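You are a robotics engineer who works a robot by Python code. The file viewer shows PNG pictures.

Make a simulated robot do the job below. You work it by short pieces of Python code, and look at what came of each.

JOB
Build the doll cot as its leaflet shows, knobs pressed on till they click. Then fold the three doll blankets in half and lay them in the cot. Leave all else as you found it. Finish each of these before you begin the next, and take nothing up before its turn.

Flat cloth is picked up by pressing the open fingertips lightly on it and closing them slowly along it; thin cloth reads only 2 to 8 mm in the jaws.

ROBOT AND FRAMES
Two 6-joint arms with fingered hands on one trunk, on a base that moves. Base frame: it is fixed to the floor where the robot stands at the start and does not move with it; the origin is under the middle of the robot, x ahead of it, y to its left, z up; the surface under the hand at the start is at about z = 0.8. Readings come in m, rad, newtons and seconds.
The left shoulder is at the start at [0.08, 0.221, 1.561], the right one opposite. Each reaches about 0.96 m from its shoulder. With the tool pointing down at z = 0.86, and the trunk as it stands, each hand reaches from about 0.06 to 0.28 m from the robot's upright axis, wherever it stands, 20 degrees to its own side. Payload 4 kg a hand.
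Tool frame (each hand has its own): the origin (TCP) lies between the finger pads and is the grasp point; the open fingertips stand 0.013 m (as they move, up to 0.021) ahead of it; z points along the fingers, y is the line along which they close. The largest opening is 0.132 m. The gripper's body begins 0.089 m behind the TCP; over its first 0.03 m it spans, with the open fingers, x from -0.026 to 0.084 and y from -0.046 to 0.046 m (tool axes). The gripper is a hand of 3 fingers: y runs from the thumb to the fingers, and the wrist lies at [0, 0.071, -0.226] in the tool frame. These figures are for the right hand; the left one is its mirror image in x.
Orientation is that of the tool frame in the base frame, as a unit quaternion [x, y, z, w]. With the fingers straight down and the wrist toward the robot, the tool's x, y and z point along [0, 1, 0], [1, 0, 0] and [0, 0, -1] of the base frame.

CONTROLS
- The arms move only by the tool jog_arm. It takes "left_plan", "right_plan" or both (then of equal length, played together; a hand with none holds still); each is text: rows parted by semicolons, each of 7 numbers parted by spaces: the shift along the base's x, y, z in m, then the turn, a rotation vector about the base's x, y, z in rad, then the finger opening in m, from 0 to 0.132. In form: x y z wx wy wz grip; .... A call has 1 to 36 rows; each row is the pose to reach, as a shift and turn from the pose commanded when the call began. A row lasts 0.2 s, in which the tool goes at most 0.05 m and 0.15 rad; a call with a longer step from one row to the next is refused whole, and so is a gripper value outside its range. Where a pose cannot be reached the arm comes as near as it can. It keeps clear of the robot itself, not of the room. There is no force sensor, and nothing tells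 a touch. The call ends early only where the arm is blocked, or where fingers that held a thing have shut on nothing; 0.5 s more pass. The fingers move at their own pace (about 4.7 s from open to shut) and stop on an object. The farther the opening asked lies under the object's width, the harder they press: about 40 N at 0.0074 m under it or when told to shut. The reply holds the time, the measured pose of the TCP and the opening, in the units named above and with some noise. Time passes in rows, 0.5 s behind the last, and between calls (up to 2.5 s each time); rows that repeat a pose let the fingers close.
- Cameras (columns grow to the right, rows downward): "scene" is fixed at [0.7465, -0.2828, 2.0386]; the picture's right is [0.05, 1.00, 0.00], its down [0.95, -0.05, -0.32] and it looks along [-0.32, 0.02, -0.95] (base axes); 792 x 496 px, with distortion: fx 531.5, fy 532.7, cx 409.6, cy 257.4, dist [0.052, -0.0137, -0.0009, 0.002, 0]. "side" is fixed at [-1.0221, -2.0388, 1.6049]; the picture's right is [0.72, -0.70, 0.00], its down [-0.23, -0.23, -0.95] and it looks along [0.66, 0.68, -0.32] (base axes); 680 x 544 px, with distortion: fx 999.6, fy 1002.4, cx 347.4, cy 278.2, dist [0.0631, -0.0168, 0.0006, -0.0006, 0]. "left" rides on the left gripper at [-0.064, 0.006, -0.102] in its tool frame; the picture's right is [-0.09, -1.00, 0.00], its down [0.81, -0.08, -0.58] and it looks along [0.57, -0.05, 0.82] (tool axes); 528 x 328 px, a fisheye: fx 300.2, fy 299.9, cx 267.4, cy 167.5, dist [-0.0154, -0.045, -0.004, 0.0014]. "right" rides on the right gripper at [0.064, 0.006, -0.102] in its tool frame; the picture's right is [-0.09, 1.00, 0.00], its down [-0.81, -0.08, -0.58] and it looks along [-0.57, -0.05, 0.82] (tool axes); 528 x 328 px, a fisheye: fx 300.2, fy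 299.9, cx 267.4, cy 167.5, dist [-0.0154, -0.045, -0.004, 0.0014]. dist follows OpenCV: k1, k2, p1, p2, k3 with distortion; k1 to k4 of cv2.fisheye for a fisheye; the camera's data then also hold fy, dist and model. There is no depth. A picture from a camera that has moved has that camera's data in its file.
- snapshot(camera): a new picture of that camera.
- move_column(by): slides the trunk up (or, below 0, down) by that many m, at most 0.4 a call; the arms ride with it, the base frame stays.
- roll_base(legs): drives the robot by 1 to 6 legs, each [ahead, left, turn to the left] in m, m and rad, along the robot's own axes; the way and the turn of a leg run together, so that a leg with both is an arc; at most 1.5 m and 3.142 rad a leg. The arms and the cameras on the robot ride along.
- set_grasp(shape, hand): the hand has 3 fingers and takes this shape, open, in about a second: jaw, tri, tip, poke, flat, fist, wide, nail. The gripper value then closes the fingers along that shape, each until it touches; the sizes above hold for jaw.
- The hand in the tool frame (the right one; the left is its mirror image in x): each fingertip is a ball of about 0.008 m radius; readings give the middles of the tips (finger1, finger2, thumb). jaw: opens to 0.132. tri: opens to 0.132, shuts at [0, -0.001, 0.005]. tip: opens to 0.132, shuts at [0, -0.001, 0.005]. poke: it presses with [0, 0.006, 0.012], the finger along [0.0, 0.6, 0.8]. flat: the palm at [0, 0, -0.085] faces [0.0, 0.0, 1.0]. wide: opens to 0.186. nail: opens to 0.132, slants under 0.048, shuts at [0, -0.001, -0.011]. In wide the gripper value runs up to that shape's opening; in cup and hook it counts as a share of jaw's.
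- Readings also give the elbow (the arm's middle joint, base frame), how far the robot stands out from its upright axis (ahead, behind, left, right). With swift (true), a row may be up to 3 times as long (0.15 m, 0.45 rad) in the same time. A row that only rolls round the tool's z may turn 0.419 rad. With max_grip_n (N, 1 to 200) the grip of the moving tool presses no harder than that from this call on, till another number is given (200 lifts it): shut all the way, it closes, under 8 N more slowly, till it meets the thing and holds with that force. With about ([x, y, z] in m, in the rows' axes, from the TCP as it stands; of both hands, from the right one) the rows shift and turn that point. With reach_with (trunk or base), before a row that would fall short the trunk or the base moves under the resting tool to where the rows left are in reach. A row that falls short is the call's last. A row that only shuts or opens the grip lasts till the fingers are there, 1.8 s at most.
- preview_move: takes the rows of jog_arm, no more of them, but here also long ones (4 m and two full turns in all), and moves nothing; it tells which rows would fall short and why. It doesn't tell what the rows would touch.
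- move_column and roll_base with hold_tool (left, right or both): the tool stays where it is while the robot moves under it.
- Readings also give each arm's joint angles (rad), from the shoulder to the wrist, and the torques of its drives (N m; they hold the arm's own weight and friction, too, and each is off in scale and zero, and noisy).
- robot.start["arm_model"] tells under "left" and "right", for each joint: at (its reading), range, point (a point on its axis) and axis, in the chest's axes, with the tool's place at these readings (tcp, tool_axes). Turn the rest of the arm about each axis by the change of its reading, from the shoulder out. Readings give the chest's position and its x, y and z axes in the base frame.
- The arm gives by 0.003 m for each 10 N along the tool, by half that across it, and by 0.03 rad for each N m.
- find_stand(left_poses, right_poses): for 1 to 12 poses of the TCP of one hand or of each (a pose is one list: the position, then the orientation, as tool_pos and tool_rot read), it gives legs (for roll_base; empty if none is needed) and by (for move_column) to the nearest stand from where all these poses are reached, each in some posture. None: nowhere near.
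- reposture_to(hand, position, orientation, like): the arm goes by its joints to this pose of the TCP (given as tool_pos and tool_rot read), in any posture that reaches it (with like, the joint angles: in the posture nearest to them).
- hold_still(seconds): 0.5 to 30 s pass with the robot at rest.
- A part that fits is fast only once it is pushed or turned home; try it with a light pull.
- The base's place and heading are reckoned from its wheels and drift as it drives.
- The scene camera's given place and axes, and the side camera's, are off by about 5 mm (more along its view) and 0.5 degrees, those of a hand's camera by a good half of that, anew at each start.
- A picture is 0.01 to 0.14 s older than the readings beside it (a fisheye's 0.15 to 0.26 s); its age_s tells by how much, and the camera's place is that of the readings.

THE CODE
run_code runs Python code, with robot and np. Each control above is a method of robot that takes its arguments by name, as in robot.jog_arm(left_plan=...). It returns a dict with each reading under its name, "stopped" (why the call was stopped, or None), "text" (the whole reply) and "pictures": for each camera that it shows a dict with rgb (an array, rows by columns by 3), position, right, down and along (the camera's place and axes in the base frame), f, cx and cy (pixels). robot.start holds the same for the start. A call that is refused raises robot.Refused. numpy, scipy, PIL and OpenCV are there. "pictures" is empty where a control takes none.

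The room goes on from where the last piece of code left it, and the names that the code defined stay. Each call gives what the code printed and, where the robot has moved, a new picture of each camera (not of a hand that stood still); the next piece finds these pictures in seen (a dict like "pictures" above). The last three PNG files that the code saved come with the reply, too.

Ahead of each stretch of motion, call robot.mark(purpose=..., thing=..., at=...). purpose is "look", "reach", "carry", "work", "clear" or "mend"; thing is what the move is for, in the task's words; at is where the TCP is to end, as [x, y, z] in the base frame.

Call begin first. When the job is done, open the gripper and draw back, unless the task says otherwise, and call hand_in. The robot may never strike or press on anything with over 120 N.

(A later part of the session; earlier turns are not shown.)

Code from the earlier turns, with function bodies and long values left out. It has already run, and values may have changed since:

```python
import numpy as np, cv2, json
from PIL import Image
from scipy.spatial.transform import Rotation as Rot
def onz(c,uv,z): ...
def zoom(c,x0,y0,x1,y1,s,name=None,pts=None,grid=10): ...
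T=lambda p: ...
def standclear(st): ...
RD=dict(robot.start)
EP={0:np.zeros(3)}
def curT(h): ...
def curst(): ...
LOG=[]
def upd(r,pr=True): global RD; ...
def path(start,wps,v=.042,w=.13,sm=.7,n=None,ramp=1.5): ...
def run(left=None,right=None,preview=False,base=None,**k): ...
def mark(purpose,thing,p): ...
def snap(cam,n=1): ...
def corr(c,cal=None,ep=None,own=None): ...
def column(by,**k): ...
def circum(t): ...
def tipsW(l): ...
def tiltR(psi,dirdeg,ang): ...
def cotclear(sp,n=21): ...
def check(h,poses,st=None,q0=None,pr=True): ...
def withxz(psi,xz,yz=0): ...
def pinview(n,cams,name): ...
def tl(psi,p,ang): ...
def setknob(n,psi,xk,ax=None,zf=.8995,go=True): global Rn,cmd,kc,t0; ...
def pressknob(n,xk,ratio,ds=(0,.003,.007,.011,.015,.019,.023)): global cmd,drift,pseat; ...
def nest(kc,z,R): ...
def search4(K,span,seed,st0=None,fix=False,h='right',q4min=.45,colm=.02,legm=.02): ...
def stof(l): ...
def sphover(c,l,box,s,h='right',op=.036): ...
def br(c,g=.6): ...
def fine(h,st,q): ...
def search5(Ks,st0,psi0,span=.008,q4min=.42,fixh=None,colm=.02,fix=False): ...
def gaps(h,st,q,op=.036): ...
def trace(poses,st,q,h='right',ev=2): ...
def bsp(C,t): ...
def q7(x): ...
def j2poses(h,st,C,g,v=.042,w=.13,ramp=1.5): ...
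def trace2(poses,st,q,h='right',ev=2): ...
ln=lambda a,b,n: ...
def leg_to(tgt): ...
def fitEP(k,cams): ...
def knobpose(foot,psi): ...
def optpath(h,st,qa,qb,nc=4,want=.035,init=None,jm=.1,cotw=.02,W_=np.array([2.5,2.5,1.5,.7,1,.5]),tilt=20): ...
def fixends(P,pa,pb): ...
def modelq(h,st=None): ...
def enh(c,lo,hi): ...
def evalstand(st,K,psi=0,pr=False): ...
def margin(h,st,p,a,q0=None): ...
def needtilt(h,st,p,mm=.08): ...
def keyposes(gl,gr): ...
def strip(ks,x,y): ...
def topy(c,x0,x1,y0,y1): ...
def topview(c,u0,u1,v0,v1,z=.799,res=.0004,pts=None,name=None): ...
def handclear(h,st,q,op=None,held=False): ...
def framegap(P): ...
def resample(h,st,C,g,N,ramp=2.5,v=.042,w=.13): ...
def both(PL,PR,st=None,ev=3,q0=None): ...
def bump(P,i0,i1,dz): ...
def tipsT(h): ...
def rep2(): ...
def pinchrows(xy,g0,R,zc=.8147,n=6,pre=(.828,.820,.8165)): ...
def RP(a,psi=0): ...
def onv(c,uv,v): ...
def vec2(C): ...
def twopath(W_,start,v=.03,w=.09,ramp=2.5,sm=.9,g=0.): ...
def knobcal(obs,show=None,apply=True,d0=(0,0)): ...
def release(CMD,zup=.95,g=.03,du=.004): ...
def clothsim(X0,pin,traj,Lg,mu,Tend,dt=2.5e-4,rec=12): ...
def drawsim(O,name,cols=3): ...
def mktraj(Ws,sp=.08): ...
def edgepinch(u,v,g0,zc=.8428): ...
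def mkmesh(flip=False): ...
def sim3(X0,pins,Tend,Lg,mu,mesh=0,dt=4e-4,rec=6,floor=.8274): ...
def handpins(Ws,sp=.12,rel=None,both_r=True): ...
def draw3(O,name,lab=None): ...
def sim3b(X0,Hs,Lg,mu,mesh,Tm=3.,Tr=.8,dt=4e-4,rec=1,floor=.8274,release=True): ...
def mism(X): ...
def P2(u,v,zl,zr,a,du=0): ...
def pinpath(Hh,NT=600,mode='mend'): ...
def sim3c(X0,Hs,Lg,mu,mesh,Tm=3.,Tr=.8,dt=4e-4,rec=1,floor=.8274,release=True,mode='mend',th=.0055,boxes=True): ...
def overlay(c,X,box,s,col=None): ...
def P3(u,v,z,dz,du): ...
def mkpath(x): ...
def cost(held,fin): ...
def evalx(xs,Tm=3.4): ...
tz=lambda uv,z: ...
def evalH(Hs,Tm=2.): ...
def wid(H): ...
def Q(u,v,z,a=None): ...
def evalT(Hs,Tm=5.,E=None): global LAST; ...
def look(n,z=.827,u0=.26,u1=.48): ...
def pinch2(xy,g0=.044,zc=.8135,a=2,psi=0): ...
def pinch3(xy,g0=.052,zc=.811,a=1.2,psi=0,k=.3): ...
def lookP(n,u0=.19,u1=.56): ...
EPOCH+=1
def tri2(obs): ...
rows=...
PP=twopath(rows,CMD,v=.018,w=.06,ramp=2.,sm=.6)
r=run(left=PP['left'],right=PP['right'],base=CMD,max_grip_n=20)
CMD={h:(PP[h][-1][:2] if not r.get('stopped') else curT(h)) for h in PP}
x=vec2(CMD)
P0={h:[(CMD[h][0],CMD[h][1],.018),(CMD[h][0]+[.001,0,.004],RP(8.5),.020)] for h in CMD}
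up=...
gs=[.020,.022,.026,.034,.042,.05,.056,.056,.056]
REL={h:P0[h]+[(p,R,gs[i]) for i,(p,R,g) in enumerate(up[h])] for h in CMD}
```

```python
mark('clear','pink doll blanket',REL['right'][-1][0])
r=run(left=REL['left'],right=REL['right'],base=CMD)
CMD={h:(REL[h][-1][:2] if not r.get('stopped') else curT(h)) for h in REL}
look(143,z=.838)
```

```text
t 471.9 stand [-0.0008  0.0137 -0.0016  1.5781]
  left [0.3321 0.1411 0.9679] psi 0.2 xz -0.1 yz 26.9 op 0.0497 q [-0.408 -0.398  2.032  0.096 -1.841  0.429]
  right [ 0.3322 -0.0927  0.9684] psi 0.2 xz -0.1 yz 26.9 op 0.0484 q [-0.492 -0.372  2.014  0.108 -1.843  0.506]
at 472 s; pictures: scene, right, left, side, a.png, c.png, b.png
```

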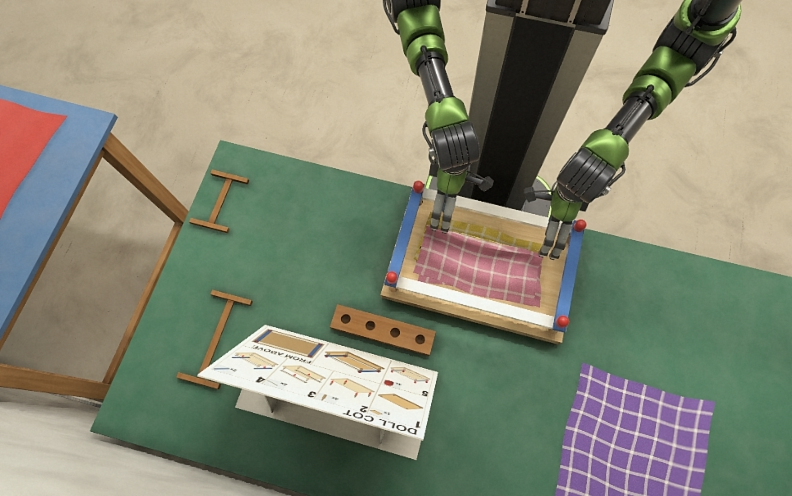

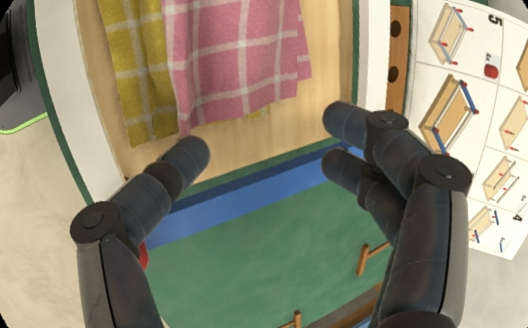

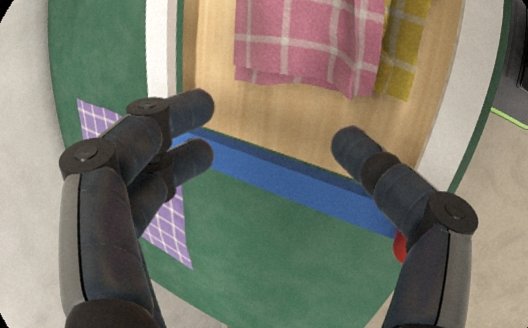

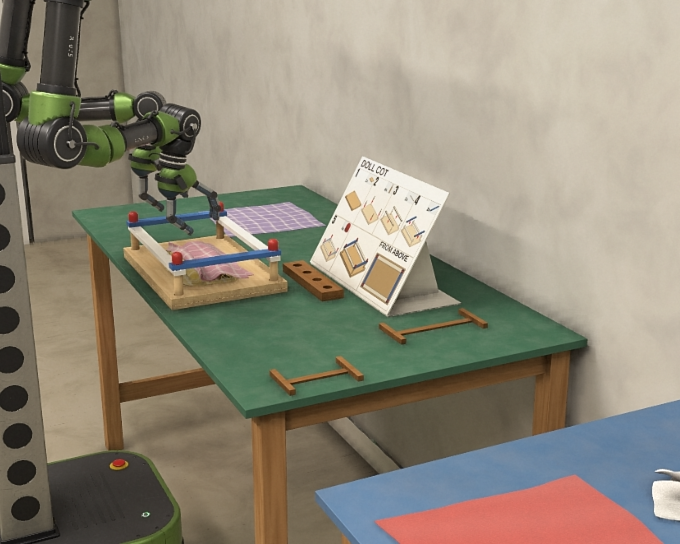

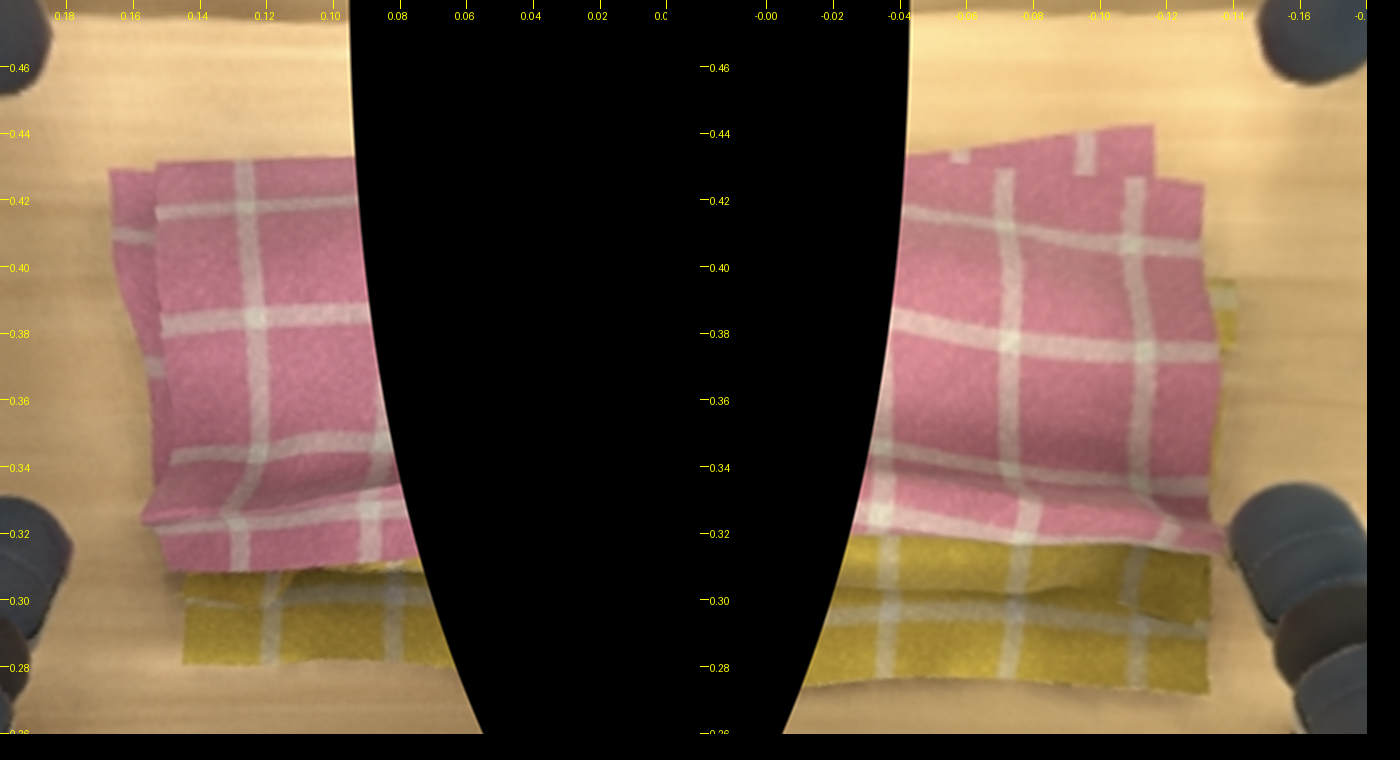

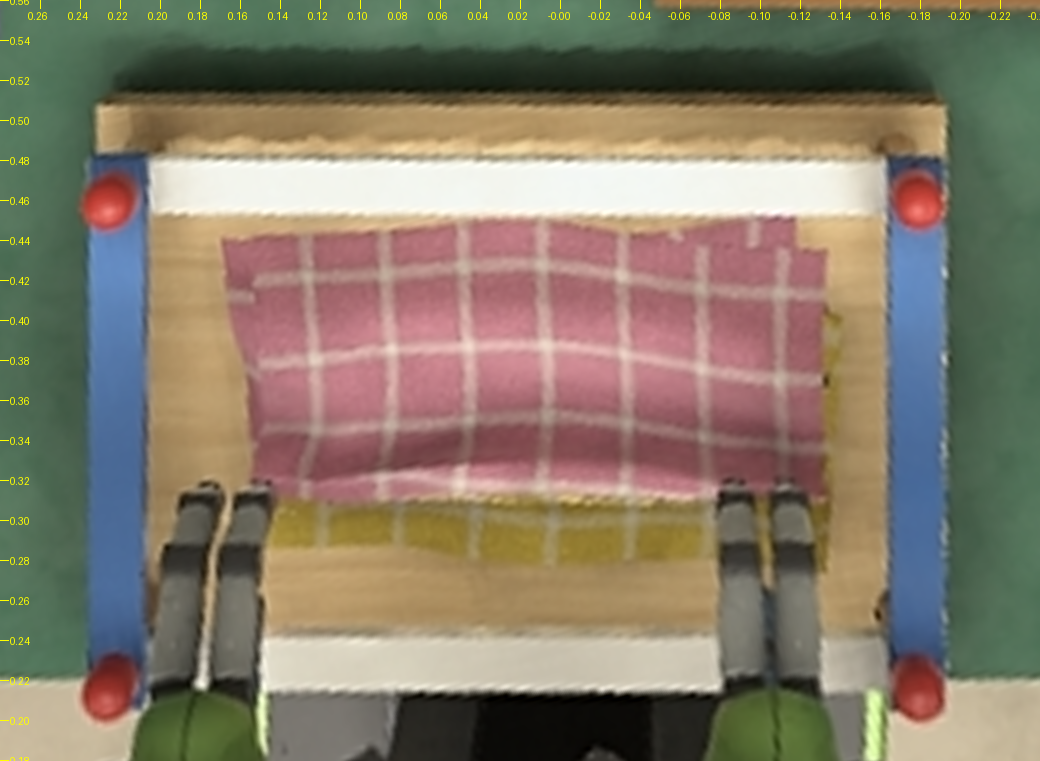

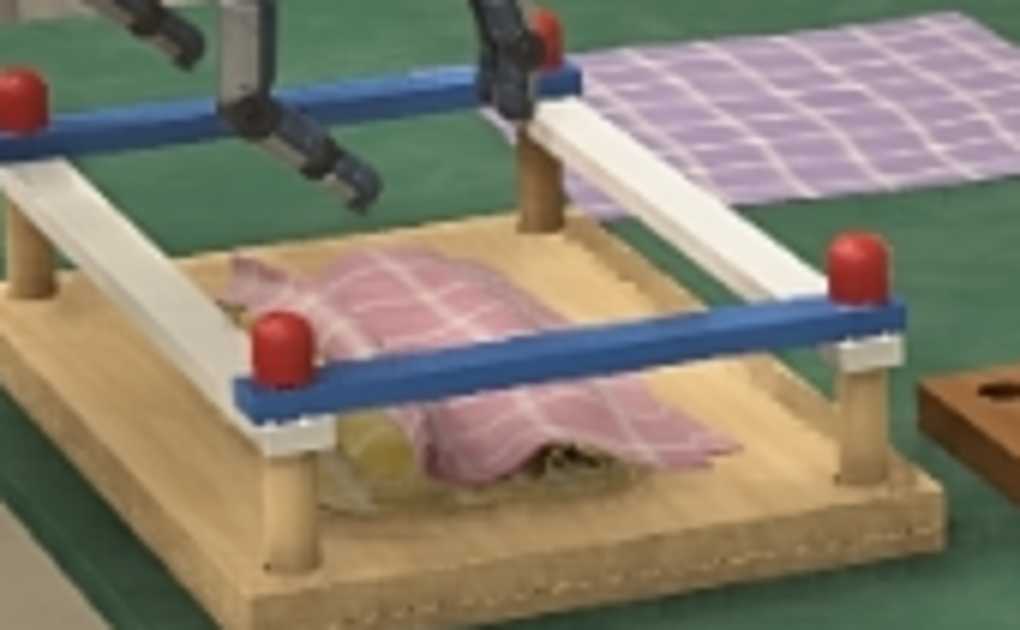

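```python
st0=curst();tg=np.array([.18,.385,0])
q={h:modelq(h) for h in('left','right')}
for s in np.linspace(0,1,15):
    st=np.r_[st0[:3]*(1-s)+tg*s,st0[3]]
    print(round(s,2),[round(float(handclear(h,st,q[h],.056)[2][:-2].min()),3) for h in q],[round(float(handclear(h,st,q[h],.056)[0].min()),3) for h in q],np.round(standclear(st),3))
st[3]=1.55;print([round(float(handclear(h,st,q[h],.056)[2][:-2].min()),3) for h in q])
D144=snap('scene',16)
topview(D144,.49,.87,.24,.63,z=.801,res=.0004,name='a.png')
S144=snap('side',16);zoom(S144,215,190,335,245,12,'b.png',grid=10)
```

```text
0.0 [0.063, 0.063] [0.346, 0.314] [0.256 0.407]
0.07 [0.048, 0.071] [0.349, 0.303] [0.243 0.38 ]
0.14 [0.039, 0.08] [0.353, 0.292] [0.23  0.354]
0.21 [0.039, 0.09] [0.36, 0.281] [0.217 0.327]
0.29 [0.045, 0.095] [0.368, 0.27] [0.204 0.3  ]
0.36 [0.061, 0.09] [0.379, 0.263] [0.191 0.274]
0.43 [0.08, 0.086] [0.391, 0.258] [0.178 0.247]
0.5 [0.099, 0.084] [0.405, 0.256] [0.165 0.221]
0.57 [0.122, 0.076] [0.421, 0.257] [0.152 0.194]
0.64 [0.147, 0.06] [0.438, 0.261] [0.14  0.168]
0.71 [0.17, 0.041] [0.456, 0.269] [0.127 0.141]
0.79 [0.185, 0.024] [0.475, 0.279] [0.114 0.115]
0.86 [0.203, 0.017] [0.49, 0.291] [0.101 0.088]
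0.93 [0.224, 0.029] [0.506, 0.306] [0.088 0.062]
1.0 [0.245, 0.052] [0.522, 0.322] [0.075 0.035]
[0.232, 0.047]
at 472 s; pictures: a.png, b.png
```

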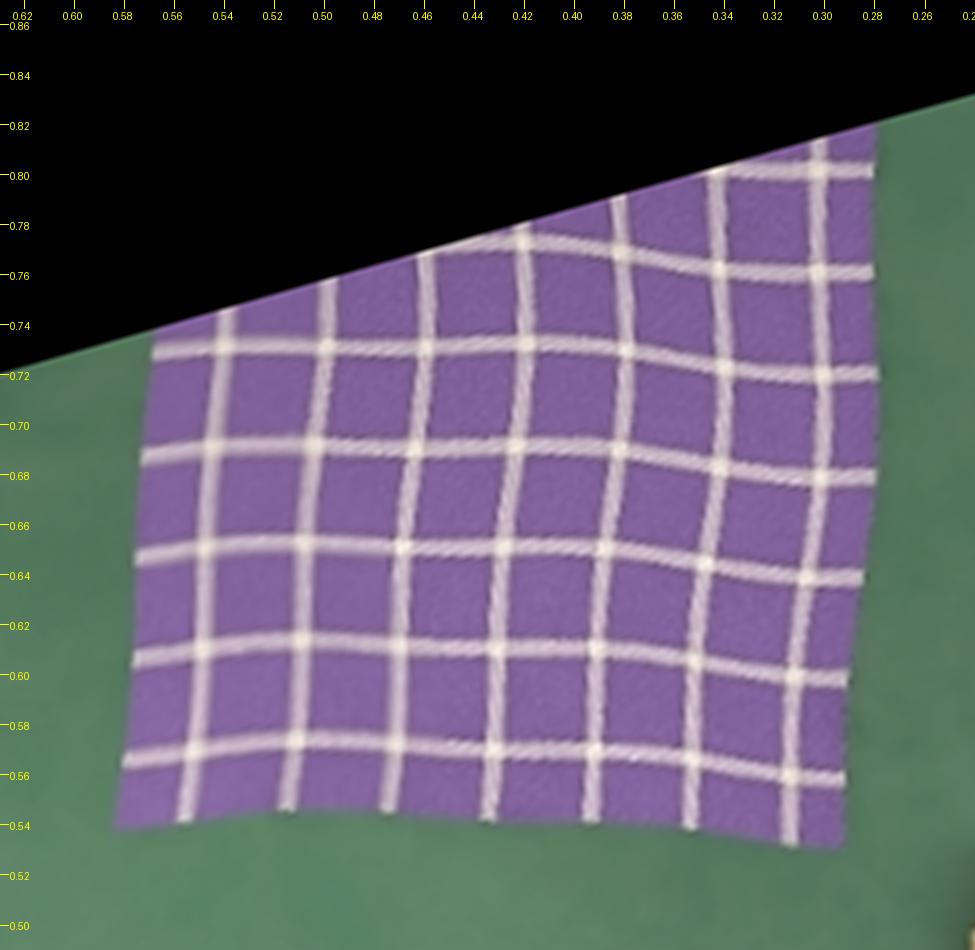

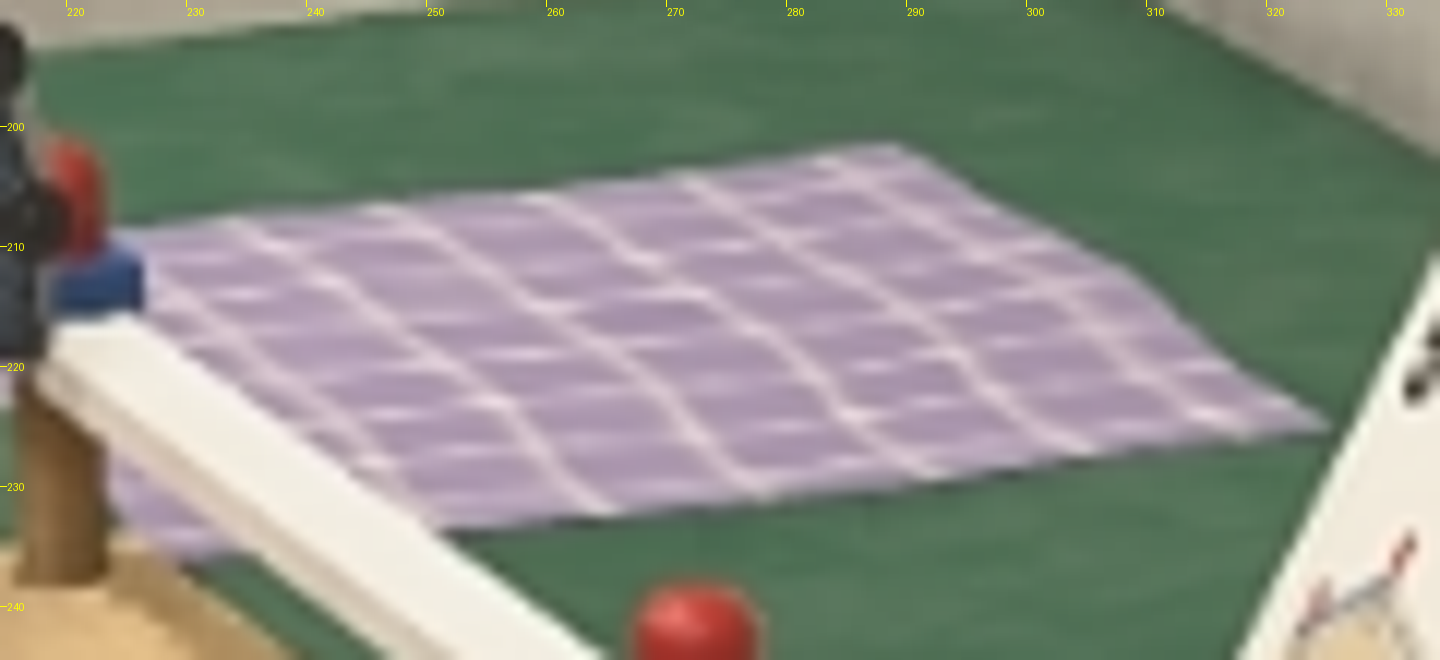

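```python
print(T(onz(corr(S144),(289,201.5),.801)),T(onz(corr(S144),(325.5,225),.801)),T(onz(corr(S144),(229,237),.801)))
print(len(LOG));print([k for k in LOG[-1].keys()])
for i,l in enumerate(LOG):
    if 'left_tool_pos' in l and 'right_tool_pos' in l and l['time_s']>200 and min(l['left_tool_pos'][2],l['right_tool_pos'][2])<.825:
        print(i,l['time_s'],[(np.round(l[h+'_tool_pos'],4),l[h+'_opening']) for h in('left','right')],l.get('stopped'))
```

```text
[0.8261 0.5588 0.801 ] [0.8181 0.2686 0.801 ] [0.5272 0.2765 0.801 ]
168
['stopped', 'text', 'time_s', 'left_tool_pos', 'left_tool_rot', 'left_opening', 'left_shape', 'left_fingertips', 'left_joint angles', 'left_joint torques', 'left_elbow', 'right_tool_pos', 'right_tool_rot', 'right_opening', 'right_shape', 'right_fingertips', 'right_joint angles', 'right_joint torques', 'right_elbow', "left joints allow a turn about the tool's z of", "right joints allow a turn about the tool's z of", 'trunk travel left (down, up)', 'robot x, y, heading', 'stands out', 'chest position', 'chest axes']
84 218.3 [(array([0.5263, 0.2809, 1.0403]), 0.1319), (array([ 0.5504, -0.8752,  0.8163]), 0.0182)] None
100 263.5 [(array([0.6666, 0.3302, 1.2472]), 0.1319), (array([ 0.7548, -0.5431,  0.8186]), 0.016)] None
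113 297.5 [(array([0.6665, 0.3302, 1.24  ]), 0.1319), (array([ 0.7538, -0.5991,  0.8212]), 0.0153)] None
122 324.3 [(array([ 0.2729, -0.3779,  0.8146]), 0.0803), (array([ 0.1892, -0.5918,  0.8146]), 0.0805)] None
123 327.8 [(array([ 0.2742, -0.379 ,  0.8154]), 0.0151), (array([ 0.1908, -0.5925,  0.8156]), 0.0367)] stopped in row 2 (left hand): the held thing left the tool; the commanded pose is now the measured one
124 331.6 [(array([ 0.2452, -0.3679,  0.816 ]), 0.0436), (array([ 0.1899, -0.5923,  0.8152]), 0.0104)] None
125 337.3 [(array([ 0.2268, -0.3613,  0.8158]), 0.0068), (array([ 0.1899, -0.5924,  0.8152]), 0.0104)] None
126 342.9 [(array([ 0.2777, -0.3807,  0.8145]), 0.1105), (array([ 0.2121, -0.6013,  0.8146]), 0.0754)] None
128 350.1 [(array([ 0.2653, -0.3859,  0.8164]), 0.0), (array([ 0.1972, -0.5917,  0.8156]), 0.0081)] None
159 435.1 [(array([0.5109, 0.4117, 0.8156]), 0.0), (array([0.4361, 0.1884, 0.8162]), 0.0)] stopped in row 21 (right hand): the held thing left the tool; the commanded pose is now the measured one
160 440.1 [(array([0.5371, 0.4055, 0.8132]), 0.0257), (array([0.4524, 0.1855, 0.8148]), 0.05)] stopped in row 11 (right hand): the held thing left the tool; the commanded pose is now the measured one
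161 447.5 [(array([0.5383, 0.4054, 0.8159]), 0.0043), (array([0.4443, 0.1877, 0.815 ]), 0.0473)] None
162 453.3 [(array([0.5386, 0.4051, 0.8157]), 0.0043), (array([0.4444, 0.1874, 0.8128]), 0.0092)] None
at 472 s; pictures: none, as the robot has not moved
```

```python
rowsL=[]
for i,l in enumerate(LOG):
    for h in('left','right'):
        if h+'_fingertips' in l and l.get(h+'_shape')=='jaw':
            ft=l[h+'_fingertips'];ft=np.array(list(ft.values()) if isinstance(ft,dict) else ft,float).reshape(-1,3)
            p=np.array(l[h+'_tool_pos']);R=Rot.from_quat(l[h+'_tool_rot']).as_matrix();t=(ft-p)@R
            if i>=120 and i not in range(129,156): print(i,h,l['time_s'],'op',l[h+'_opening'],'z',p[2],'tipz',ft[:,2],'y',t[:,1].round(4),'lead',t[:,2].round(4))
```

```text
120 left 316.5 op 0.1319 z 1.3393 tipz [0.0051 0.0053 0.0038] y [0.5805 0.5607 0.4813] lead [1.3859 1.3811 1.426 ]
120 right 316.5 op 0.0445 z 0.9615 tipz [0.005  0.0052 0.0042] y [-0.3879 -0.3814 -0.3259] lead [0.8976 0.8987 0.9108]
121 left 322.9 op 0.0808 z 0.8415 tipz [0.0066 0.0055 0.0051] y [-0.4231 -0.4012 -0.3774] lead [0.8318 0.8331 0.8337]
121 right 322.9 op 0.0808 z 0.8397 tipz [0.0057 0.0049 0.0046] y [-0.4047 -0.4273 -0.3808] lead [0.8298 0.8304 0.8312]
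122 left 324.3 op 0.0803 z 0.8146 tipz [0.0048 0.0055 0.0045] y [-0.4238 -0.4022 -0.3779] lead [0.8067 0.8062 0.8074]
122 right 324.3 op 0.0805 z 0.8146 tipz [0.0051 0.0049 0.0046] y [-0.4016 -0.4243 -0.3778] lead [0.8061 0.8062 0.807 ]
123 left 327.8 op 0.0151 z 0.8154 tipz [0.0058 0.0061 0.0042] y [-0.4161 -0.3957 -0.3944] lead [0.8046 0.8046 0.8065]
123 right 327.8 op 0.0367 z 0.8156 tipz [0.0057 0.0064 0.0041] y [-0.3946 -0.418  -0.3861] lead [0.8046 0.8037 0.8064]
124 left 331.6 op 0.0436 z 0.816 tipz [0.0052 0.0054 0.0039] y [-0.4106 -0.3879 -0.3776] lead [0.7963 0.7969 0.7989]
124 right 331.6 op 0.0104 z 0.8152 tipz [-0.0003  0.0006  0.0019] y [-0.3836 -0.4077 -0.3904] lead [0.8115 0.8104 0.8093]
125 left 337.3 op 0.0068 z 0.8158 tipz [0.0035 0.0033 0.0025] y [-0.3872 -0.3625 -0.3702] lead [0.7969 0.798  0.7986]
125 right 337.3 op 0.0104 z 0.8152 tipz [-0.0003  0.0006  0.0019] y [-0.3836 -0.4077 -0.3904] lead [0.8115 0.8104 0.8093]
126 left 342.9 op 0.1105 z 0.8145 tipz [0.0058 0.0063 0.0036] y [-0.4365 -0.4149 -0.3813] lead [0.8056 0.8054 0.8078]
126 right 342.9 op 0.0754 z 0.8146 tipz [0.0048 0.005  0.0041] y [-0.4309 -0.4552 -0.4097] lead [0.8053 0.8047 0.806 ]
127 left 346.4 op 0.0385 z 0.8377 tipz [0.0056 0.0052 0.0038] y [-0.4351 -0.4129 -0.4056] lead [0.8248 0.8256 0.827 ]
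127 right 346.4 op 0.0283 z 0.8378 tipz [0.0052 0.0047 0.0042] y [-0.4127 -0.4353 -0.4094] lead [0.8273 0.8274 0.8282]
128 left 350.1 op 0.0 z 0.8164 tipz [0.0059 0.0056 0.0047] y [-0.4072 -0.3844 -0.3921] lead [0.8036 0.8044 0.8051]
128 right 350.1 op 0.0081 z 0.8156 tipz [0.0025 0.0028 0.0016] y [-0.3974 -0.4197 -0.4032] lead [0.8024 0.8015 0.8032]
156 left 424.8 op 0.0079 z 0.8479 tipz [ 0.0032  0.003  -0.0003] y [-0.4381 -0.416  -0.4231] lead [0.8095 0.8116 0.8143]
156 right 424.8 op 0.0081 z 0.8475 tipz [ 0.003   0.0039 -0.0002] y [-0.4145 -0.4367 -0.4217] lead [0.812  0.8092 0.8147]
157 left 428.1 op 0.041 z 0.945 tipz [0.0048 0.0049 0.0037] y [-0.7091 -0.6876 -0.6825] lead [0.7222 0.7311 0.7343]
157 right 428.1 op 0.0412 z 0.9454 tipz [0.0047 0.0044 0.0037] y [-0.689  -0.7103 -0.6837] lead [0.7309 0.7223 0.7342]
158 left 430.4 op 0.041 z 0.9449 tipz [0.0048 0.0049 0.0037] y [-0.7127 -0.6911 -0.6861] lead [0.7215 0.7304 0.7338]
158 right 430.4 op 0.0412 z 0.9453 tipz [0.0047 0.0044 0.0037] y [-0.6929 -0.7142 -0.6876] lead [0.7296 0.721  0.7331]
159 left 435.1 op 0.0 z 0.8156 tipz [0.0049 0.0051 0.0022] y [-0.3952 -0.3731 -0.3832] lead [0.7963 0.7969 0.7995]
159 right 435.1 op 0.0 z 0.8162 tipz [0.0068 0.0063 0.0042] y [-0.3756 -0.398  -0.3842] lead [0.795  0.7946 0.7972]
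160 left 440.1 op 0.0257 z 0.8132 tipz [0.0046 0.0034 0.0021] y [-0.4165 -0.3951 -0.3939] lead [0.7988 0.8006 0.8019]
160 right 440.1 op 0.05 z 0.8148 tipz [0.0058 0.0062 0.0042] y [-0.3882 -0.4114 -0.3789] lead [0.8016 0.8008 0.8037]
161 left 447.5 op 0.0043 z 0.8159 tipz [0.0048 0.0017 0.0018] y [-0.4149 -0.392  -0.3996] lead [0.8028 0.8064 0.8061]
161 right 447.5 op 0.0473 z 0.815 tipz [0.0045 0.0053 0.0042] y [-0.369  -0.3914 -0.3602] lead [0.8083 0.8073 0.809 ]
162 left 453.3 op 0.0043 z 0.8157 tipz [0.0048 0.0017 0.0018] y [-0.4153 -0.3924 -0.4   ] lead [0.8026 0.8062 0.8059]
162 right 453.3 op 0.0092 z 0.8128 tipz [ 0.0037  0.003  -0.0004] y [-0.372  -0.3947 -0.3799] lead [0.8022 0.8024 0.8062]
163 left 455.2 op 0.004 z 0.9147 tipz [0.0052 0.0017 0.0018] y [-0.6218 -0.6009 -0.6081] lead [0.7616 0.7716 0.7693]
163 right 455.2 op 0.0077 z 0.9125 tipz [ 0.0026  0.003  -0.0004] y [-0.6045 -0.6265 -0.6133] lead [0.767  0.7598 0.7675]
164 left 457.5 op 0.004 z 1.0646 tipz [0.0052 0.0017 0.0018] y [-1.0182 -1.0039 -1.0093] lead [0.4984 0.5167 0.5114]
164 right 457.5 op 0.0077 z 1.0709 tipz [ 0.0026  0.003  -0.0004] y [-1.0069 -1.0236 -1.0151] lead [0.5239 0.5079 0.5205]
165 left 464.0 op 0.0038 z 1.0648 tipz [0.0052 0.0017 0.0011] y [-1.0153 -1.001  -1.0073] lead [0.5008 0.5191 0.5139]
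165 right 464.0 op 0.0077 z 1.0702 tipz [ 0.0026  0.003  -0.0004] y [-1.0025 -1.0192 -1.0106] lead [0.5253 0.5092 0.5218]
166 left 468.8 op 0.0032 z 0.8677 tipz [0.0052 0.0017 0.0011] y [-0.4647 -0.4425 -0.4507] lead [0.805  0.8117 0.8112]
166 right 468.8 op 0.0077 z 0.8687 tipz [ 0.0026  0.003  -0.0004] y [-0.4396 -0.4625 -0.4483] lead [0.8125 0.8089 0.8143]
167 left 471.9 op 0.0497 z 0.9679 tipz [0.0056 0.0047 0.0037] y [-0.7563 -0.7361 -0.7273] lead [0.6953 0.7066 0.7122]
167 right 471.9 op 0.0484 z 0.9684 tipz [0.005  0.0062 0.0046] y [-0.7358 -0.7552 -0.7267] lead [0.7066 0.6955 0.7118]
at 472 s; pictures: none, as the robot has not moved
```

```python
for i in [121,122,123,124,126,128,158,159,160,161,162]:
    l=LOG[i]
    for h in('left','right'):
        ft=l[h+'_fingertips'];ft=np.array(list(ft.values()) if isinstance(ft,dict) else ft,float).reshape(-1,3)
        p=np.array(l[h+'_tool_pos']);R=Rot.from_quat(l[h+'_tool_rot']).as_matrix();w=p+ft@R.T
        print(i,h[0],'op',l[h+'_opening'],'z',p[2],'pitch %.2f roll %.2f'%(np.degrees(np.arcsin(R[2,1])),np.degrees(np.arcsin(R[2,0]))),'y',ft[:,1],'bottom',(w[:,2]-.008).round(4))
print(LOG[160]['text'][:900])
```

```text
121 l op 0.0808 z 0.8415 pitch 0.41 roll -0.01 y [ 0.0472  0.0469 -0.0486] bottom [0.8272 0.8283 0.828 ]
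121 r op 0.0808 z 0.8397 pitch 0.51 roll -0.07 y [ 0.048   0.0485 -0.0487] bottom [0.8264 0.8272 0.8267]
122 l op 0.0803 z 0.8146 pitch 0.41 roll -0.01 y [ 0.0457  0.0477 -0.0494] bottom [0.8021 0.8014 0.8017]
122 r op 0.0805 z 0.8146 pitch 0.35 roll -0.10 y [ 0.0482  0.0485 -0.0487] bottom [0.8018 0.802  0.8017]
123 l op 0.0151 z 0.8154 pitch 0.67 roll -0.04 y [ 0.0099  0.014  -0.0203] bottom [0.8017 0.8015 0.803 ]
123 r op 0.0367 z 0.8156 pitch 0.60 roll -0.13 y [ 0.0141  0.0163 -0.0398] bottom [0.802  0.8014 0.8031]
124 l op 0.0436 z 0.816 pitch 1.93 roll -0.22 y [ 0.0297  0.0301 -0.0307] bottom [0.8039 0.8036 0.8031]
124 r op 0.0104 z 0.8152 pitch 0.51 roll -0.07 y [-0.0089 -0.007  -0.0212] bottom [0.8074 0.8066 0.8051]
126 l op 0.1105 z 0.8145 pitch 0.61 roll 0.28 y [ 0.0569  0.0596 -0.0644] bottom [0.8012 0.8009 0.8022]
126 r op 0.0754 z 0.8146 pitch 0.80 roll 0.15 y [ 0.0438  0.0473 -0.0466] bottom [0.8024 0.8022 0.8019]
128 l op 0.0 z 0.8164 pitch 1.05 roll 0.10 y [ 0.0066  0.006  -0.006 ] bottom [0.8026 0.8029 0.8036]
128 r op 0.0081 z 0.8156 pitch 1.49 roll -0.07 y [ 0.0069  0.0068 -0.0067] bottom [0.8053 0.805  0.8058]
158 l op 0.041 z 0.9449 pitch 22.64 roll -0.01 y [ 0.0289  0.0284 -0.0296] bottom [0.9436 0.9433 0.9221]
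158 r op 0.0412 z 0.9453 pitch 22.82 roll -0.14 y [ 0.029   0.0284 -0.0297] bottom [0.9442 0.9443 0.9224]
159 l op 0.0 z 0.8156 pitch 2.04 roll 0.08 y [ 0.0009  0.0015 -0.0017] bottom [0.8027 0.8026 0.8053]
159 r op 0.0 z 0.8162 pitch 2.20 roll 0.11 y [ 0.0033  0.0023 -0.0051] bottom [0.8016 0.802  0.8038]
160 l op 0.0257 z 0.8132 pitch 1.40 roll -0.02 y [ 0.0168  0.0193 -0.0169] bottom [0.801  0.8023 0.8027]
160 r op 0.05 z 0.8148 pitch 1.26 roll -0.21 y [ 0.0371  0.0349 -0.0321] bottom [0.8018 0.8014 0.8019]
161 l op 0.0043 z 0.8159 pitch 1.33 roll -0.11 y [ 0.006   0.0059 -0.0059] bottom [0.8033 0.8063 0.806 ]
161 r op 0.0473 z 0.815 pitch 0.53 roll -0.24 y [ 0.0317  0.0314 -0.0321] bottom [0.8027 0.802  0.8025]
162 l op 0.0043 z 0.8157 pitch 1.33 roll -0.11 y [ 0.006   0.0059 -0.0059] bottom [0.8031 0.8061 0.8058]
162 r op 0.0092 z 0.8128 pitch 1.26 roll -0.21 y [ 0.008   0.0075 -0.0045] bottom [0.8012 0.802  0.8051]
time_s: 440.1
left_tool_pos: [0.5371, 0.4055, 0.8132]
left_tool_rot: [0.812, 0.584, 0.007, 0.01]
left_opening: 0.0257
left_shape: jaw
left_fingertips: [[-0.012, 0.0168, 0.0046], [0.0115, 0.0193, 0.0034], [0.0006, -0.0169, 0.0021]]
left_joint angles: [-0.155, 0.068, 0.0, 1.112, 0.101, -1.845, 0.15]
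left_joint torques: [-0.19, 8.92, -1.03, 6.09, 0.14, -0.73, 0.04]
left_elbow: [0.33, 0.524, 1.207]
right_tool_pos: [0.4524, 0.1855, 0.8148]
right_tool_rot: [0.811, 0.586, 0.005, 0.01]
right_opening: 0.05
right_shape: jaw
right_fingertips: [[0.0132, 0.0371, 0.0058], [-0.012, 0.0349, 0.0062], [0.0001, -0.0321, 0.0042]]
right_joint angles: [-0.405, 0.117, 0.0, 1.056, 0.251, -1.801, 0.38]
right_joint torques: [-0.39, 7.46, -0.57, 3.21, -0.33, -0.19, -0.05]
right_elbow: [0.214, 0.141, 1.21]
left joints allow a turn about the tool's z of: [3.142, -2.793]
right joints allow a turn about the tool's z o
at 472 s; pictures: none, as the robot has not moved
```

```python
mark('reach','purple doll blanket',(0.677,0.31,0.815))
upd(robot.roll_base(legs=[leg_to((0.18,0.388,0))]))
EPOCH+=1;EP[EPOCH]=EP[EPOCH-1].copy()
st=curst();st[3]=1.55;q={h:modelq(h) for h in('left','right')}
cl=[round(float(handclear(h,st,q[h],.056)[2][:-2].min()),3) for h in q];print(cl)
if min(cl)>.025: column(1.55-curst()[3])
L145=snap('left',5);R145=snap('right',5);D145=snap('scene',8)
im=Image.new('RGB',(1400,950));im.paste(topview(L145,.49,.87,.38,.65,z=.801,res=.0004),(0,0));im.paste(topview(R145,.49,.87,.20,.47,z=.801,res=.0004),(700,0));im.save('a.png')
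```

```text
t 475.1 stand [ 0.1833  0.3954 -0.0004  1.5781]
  left [0.5157 0.5228 0.9674] psi 0.3 xz -0.1 yz 26.8 op 0.0499 q [-0.408 -0.398  2.032  0.096 -1.841  0.429]
  right [0.5162 0.2888 0.9683] psi 0.4 xz -0.1 yz 26.9 op 0.0488 q [-0.492 -0.372  2.014  0.108 -1.843  0.506]
[0.241, 0.057]
t 476.0 stand [ 0.1827  0.3939 -0.0005  1.5503]
  left [0.5152 0.5214 0.9403] psi 0.3 xz -0.1 yz 26.8 op 0.0499 q [-0.41  -0.398  2.032  0.096 -1.843  0.431]
  right [0.5157 0.2877 0.9409] psi 0.4 xz -0.1 yz 26.9 op 0.0488 q [-0.492 -0.372  2.016  0.108 -1.845  0.504]
at 476 s; pictures: scene, right, left, side, a.png
```

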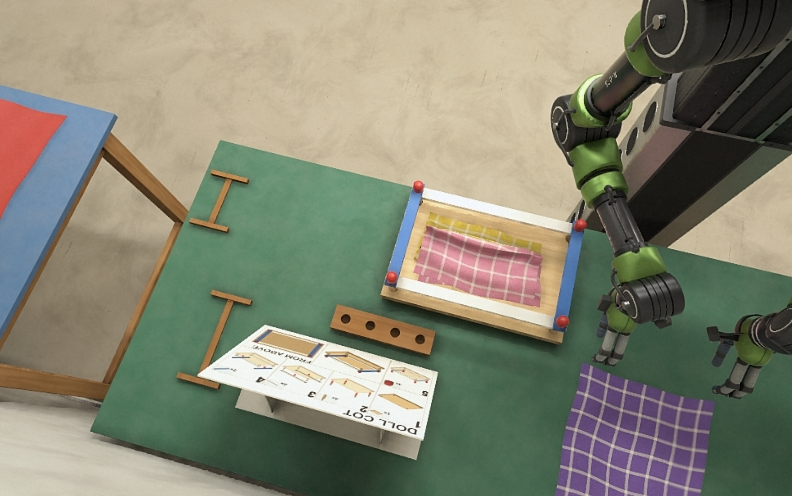

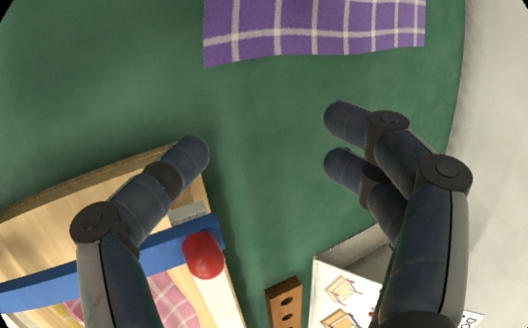

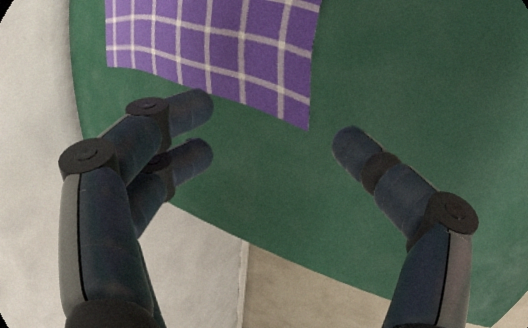

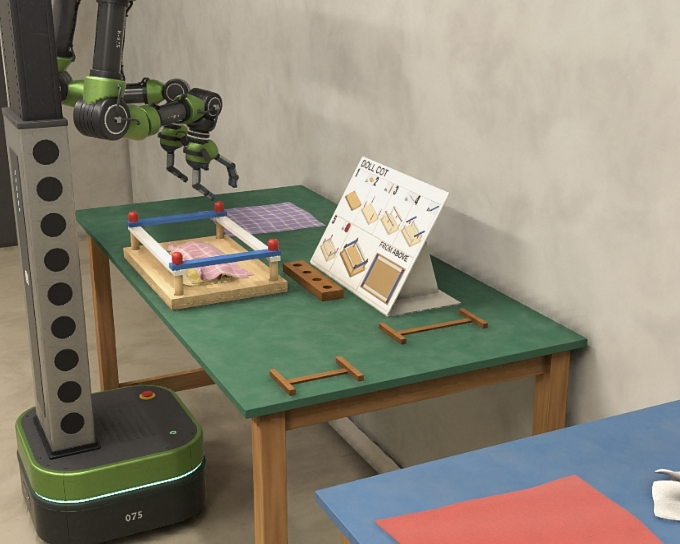

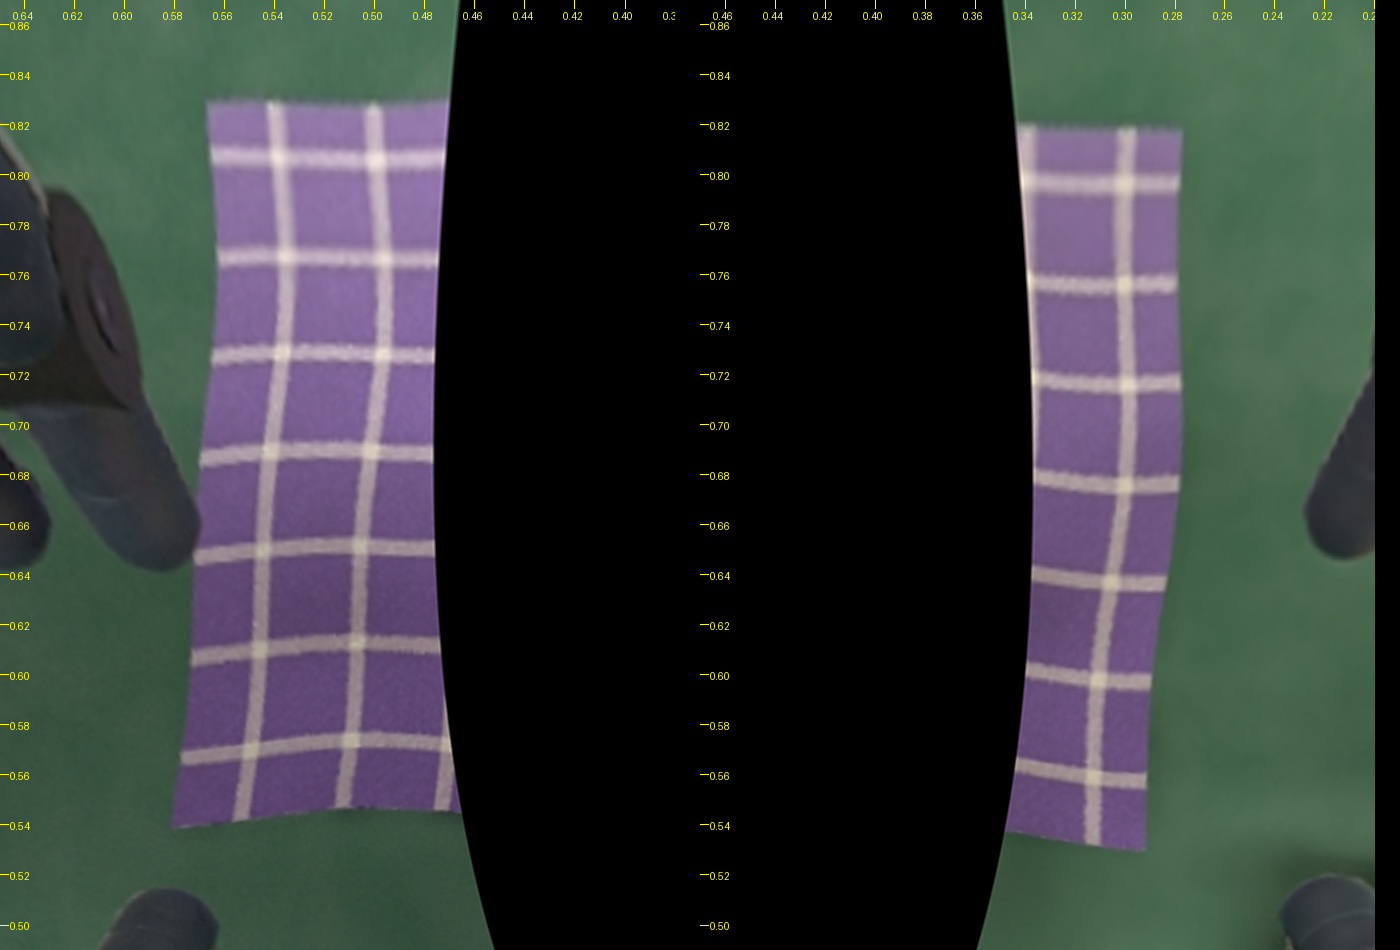

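```python
CMD={h:curT(h) for h in('left','right')}
PXY={'left':np.array([.686,.544]),'right':np.array([.6755,.3115])};PSI=-2.6
print(RP(1,PSI))
G0=.070;ZC=.8130;A0=1.0
def pinch4(xy,g0=G0,zc=ZC,a=A0,psi=PSI,n=13,gend=.014):
    R=RP(a,psi)
    P=[(np.r_[xy,z],R,g0) for z in(.8175,zc+.0008,zc)]
    for i,gg in enumerate(np.linspace(g0,gend,n+1)[1:]): P.append((np.r_[xy,zc],R,gg))
    return P+[(np.r_[xy,zc+dz],R,0.) for dz in(.0003,.001,.0018,.0024)]
PP={}
for h in CMD:
    xy=PXY[h]
    P=path((CMD[h][0],CMD[h][1],.05),[(np.r_[xy[0]-.075,xy[1]-.008,.905],RP(14,PSI*.6),G0),(np.r_[xy[0]-.008,xy[1],.855],RP(4,PSI),G0),(np.r_[xy,.826],RP(A0,PSI),G0)],v=.035,w=.1,n=9,ramp=2)
    PP[h]=P+pinch4(xy)
print(len(PP['left']))
both(PP['left'],PP['right'],ev=2)
run(left=PP['left'],right=PP['right'],preview=True,base=CMD)
```

```text
[[ 0.0454  0.9988  0.0174]
 [ 0.999  -0.0454 -0.0008]
 [ 0.      0.0175 -0.9998]]
29
 0 | [0.522 0.522 0.938] psi 0.1 xz -0.1 yz 25.8 m0.14 q4 2.00 fr 0.240 | [0.522 0.289 0.938] psi 0.2 xz -0.1 yz 25.9 m0.14 q4 1.98 fr 0.057 aa 0.064
 2 | [0.573 0.53  0.919] psi -0.8 xz 0.0 yz 19.1 m0.03 q4 1.79 fr 0.247 | [0.569 0.298 0.918] psi -0.9 xz 0.0 yz 18.7 m0.04 q4 1.76 fr 0.068 aa 0.063
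 4 | [0.627 0.538 0.892] psi -1.8 xz 0.0 yz 11.5 m0.00 q4 1.47 fr 0.267 | [0.62  0.306 0.89 ] psi -1.9 xz 0.0 yz 11.0 m0.02 q4 1.43 fr 0.096 aa 0.062
 6 | [0.672 0.543 0.852] psi -2.5 xz 0.0 yz 4.3 m0.07 q4 1.00 fr 0.293 | [0.663 0.311 0.851] psi -2.5 xz 0.0 yz 4.1 m0.11 q4 0.97 fr 0.130 aa 0.063
 8 | [0.686 0.544 0.826] psi -2.6 xz 0.0 yz 1.0 m0.21 q4 0.63 fr 0.301 | [0.676 0.312 0.826] psi -2.6 xz 0.0 yz 1.0 m0.25 q4 0.60 fr 0.143 aa 0.063
10 | [0.686 0.544 0.814] psi -2.6 xz 0.0 yz 1.0 m0.30 q4 0.49 fr 0.300 | [0.676 0.312 0.814] psi -2.6 xz 0.0 yz 1.0 m0.34 q4 0.45 fr 0.144 aa 0.063
12 | [0.686 0.544 0.813] psi -2.6 xz 0.0 yz 1.0 m0.31 q4 0.47 fr 0.300 | [0.676 0.312 0.813] psi -2.6 xz 0.0 yz 1.0 m0.35 q4 0.44 fr 0.144 aa 0.063
14 | [0.686 0.544 0.813] psi -2.6 xz 0.0 yz 1.0 m0.31 q4 0.47 fr 0.300 | [0.676 0.312 0.813] psi -2.6 xz 0.0 yz 1.0 m0.35 q4 0.44 fr 0.146 aa 0.063
16 | [0.686 0.544 0.813] psi -2.6 xz 0.0 yz 1.0 m0.31 q4 0.47 fr 0.300 | [0.676 0.312 0.813] psi -2.6 xz 0.0 yz 1.0 m0.35 q4 0.44 fr 0.147 aa 0.063
18 | [0.686 0.544 0.813] psi -2.6 xz 0.0 yz 1.0 m0.31 q4 0.47 fr 0.300 | [0.676 0.312 0.813] psi -2.6 xz 0.0 yz 1.0 m0.35 q4 0.44 fr 0.148 aa 0.063
20 | [0.686 0.544 0.813] psi -2.6 xz 0.0 yz 1.0 m0.31 q4 0.47 fr 0.300 | [0.676 0.312 0.813] psi -2.6 xz 0.0 yz 1.0 m0.35 q4 0.44 fr 0.150 aa 0.063
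22 | [0.686 0.544 0.813] psi -2.6 xz 0.0 yz 1.0 m0.31 q4 0.47 fr 0.300 | [0.676 0.312 0.813] psi -2.6 xz 0.0 yz 1.0 m0.35 q4 0.44 fr 0.151 aa 0.063
24 | [0.686 0.544 0.813] psi -2.6 xz 0.0 yz 1.0 m0.31 q4 0.47 fr 0.300 | [0.676 0.312 0.813] psi -2.6 xz 0.0 yz 1.0 m0.35 q4 0.44 fr 0.153 aa 0.063
26 | [0.686 0.544 0.814] psi -2.6 xz 0.0 yz 1.0 m0.30 q4 0.49 fr 0.300 | [0.676 0.312 0.814] psi -2.6 xz 0.0 yz 1.0 m0.34 q4 0.45 fr 0.154 aa 0.063
28 | [0.686 0.544 0.815] psi -2.6 xz 0.0 yz 1.0 m0.29 q4 0.51 fr 0.300 | [0.676 0.312 0.815] psi -2.6 xz 0.0 yz 1.0 m0.33 q4 0.48 fr 0.154 aa 0.063
{'aa': 0.062, 'frame': 0.057, 'leaf': 0.276, 'm': 0.0, 'e': 0.004}
every row is in reach
at 476 s; pictures: scene, side
```

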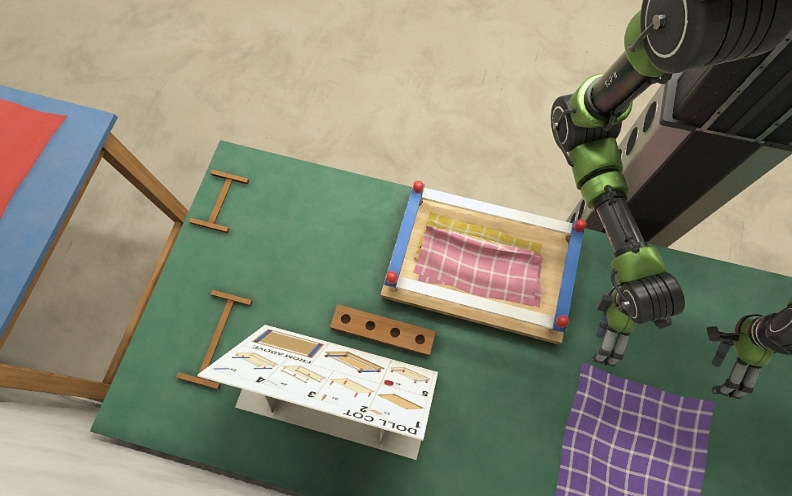

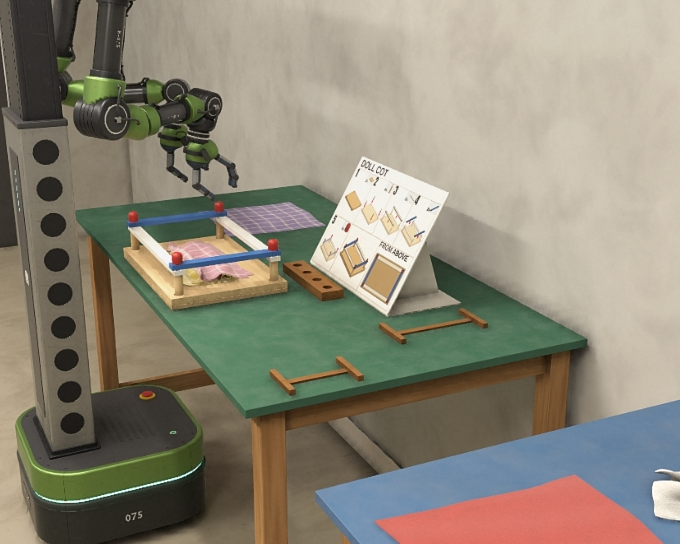

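```python
PP={}
for h in CMD:
    xy=PXY[h]
    P=path((CMD[h][0],CMD[h][1],.05),[(np.r_[xy[0]-.075,xy[1]-.008,.90],RP(19,PSI*.6),G0),(np.r_[xy[0]-.010,xy[1],.853],RP(8,PSI),G0),(np.r_[xy,.826],RP(2,PSI),G0)],v=.035,w=.1,n=9,ramp=2)
    PP[h]=P+pinch4(xy)[:3]
both(PP['left'],PP['right'],ev=0)
mark('reach','purple doll blanket',PP['right'][-1][0])
r=run(left=PP['left'],right=PP['right'],base=CMD,max_grip_n=20)
CMD={h:(PP[h][-1][:2] if not r.get('stopped') else curT(h)) for h in PP}
def tipinfo():
    for h in('left','right'):
        ft=np.array(RD[h+'_fingertips'],float).reshape(-1,3);p=np.array(RD[h+'_tool_pos']);R=Rot.from_quat(RD[h+'_tool_rot']).as_matrix();w=p+ft@R.T
        print(h,'op',RD[h+'_opening'],'z',p[2],'y',ft[:,1],'lead',ft[:,2],'bottom',(w[:,2]-.008).round(4),'tq',RD[h+'_joint torques'])
tipinfo()
def lookU(n,z=.801):
    G=globals();R_=G['R%d'%n]=snap('right',4);L_=G['L%d'%n]=snap('left',4);D_=G['D%d'%n]=snap('scene',8);S_=G['S%d'%n]=snap('side',10)
    im=Image.new('RGB',(1400,950));im.paste(topview(L_,.53,.83,.44,.64,z=z,res=.00032),(0,0));im.paste(topview(R_,.53,.83,.21,.41,z=z,res=.00032),(700,0));im.save('a.png')
    topview(D_,.49,.87,.24,.63,z=z,res=.0005,name='c.png');zoom(S_,215,150,345,245,9,'b.png',grid=0)
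lookU(146)
```

```text
{'aa': 0.062, 'frame': 0.057, 'leaf': 0.276, 'm': 0.066, 'e': 0.0}
t 478.8 stand [ 0.1843  0.3943 -0.0004  1.5506]
  left [0.6872 0.5445 0.8146] psi -2.6 xz -0.1 yz 0.8 op 0.0691 q [-0.148  0.511  0.552  0.066 -1.742  0.091]
  right [0.6764 0.3121 0.8147] psi -2.7 xz 0.1 yz 0.7 op 0.0698 q [-0.276  0.531  0.515  0.204 -1.702  0.279]
left op 0.0691 z 0.8146 y [ 0.0422  0.0434 -0.0438] lead [0.0061 0.005  0.003 ] bottom [0.8011 0.8022 0.803 ] tq [-0.97, 16.28, -0.97, 5.12, 0.47, 0.21, -0.05]
right op 0.0698 z 0.8147 y [ 0.0432  0.0429 -0.0434] lead [0.0044 0.0051 0.0036] bottom [0.8029 0.8021 0.8025] tq [-1.1, 14.93, -0.08, 3.19, -0.07, 0.17, -0.1]
at 479 s; pictures: scene, right, left, side, a.png, c.png, b.png
```

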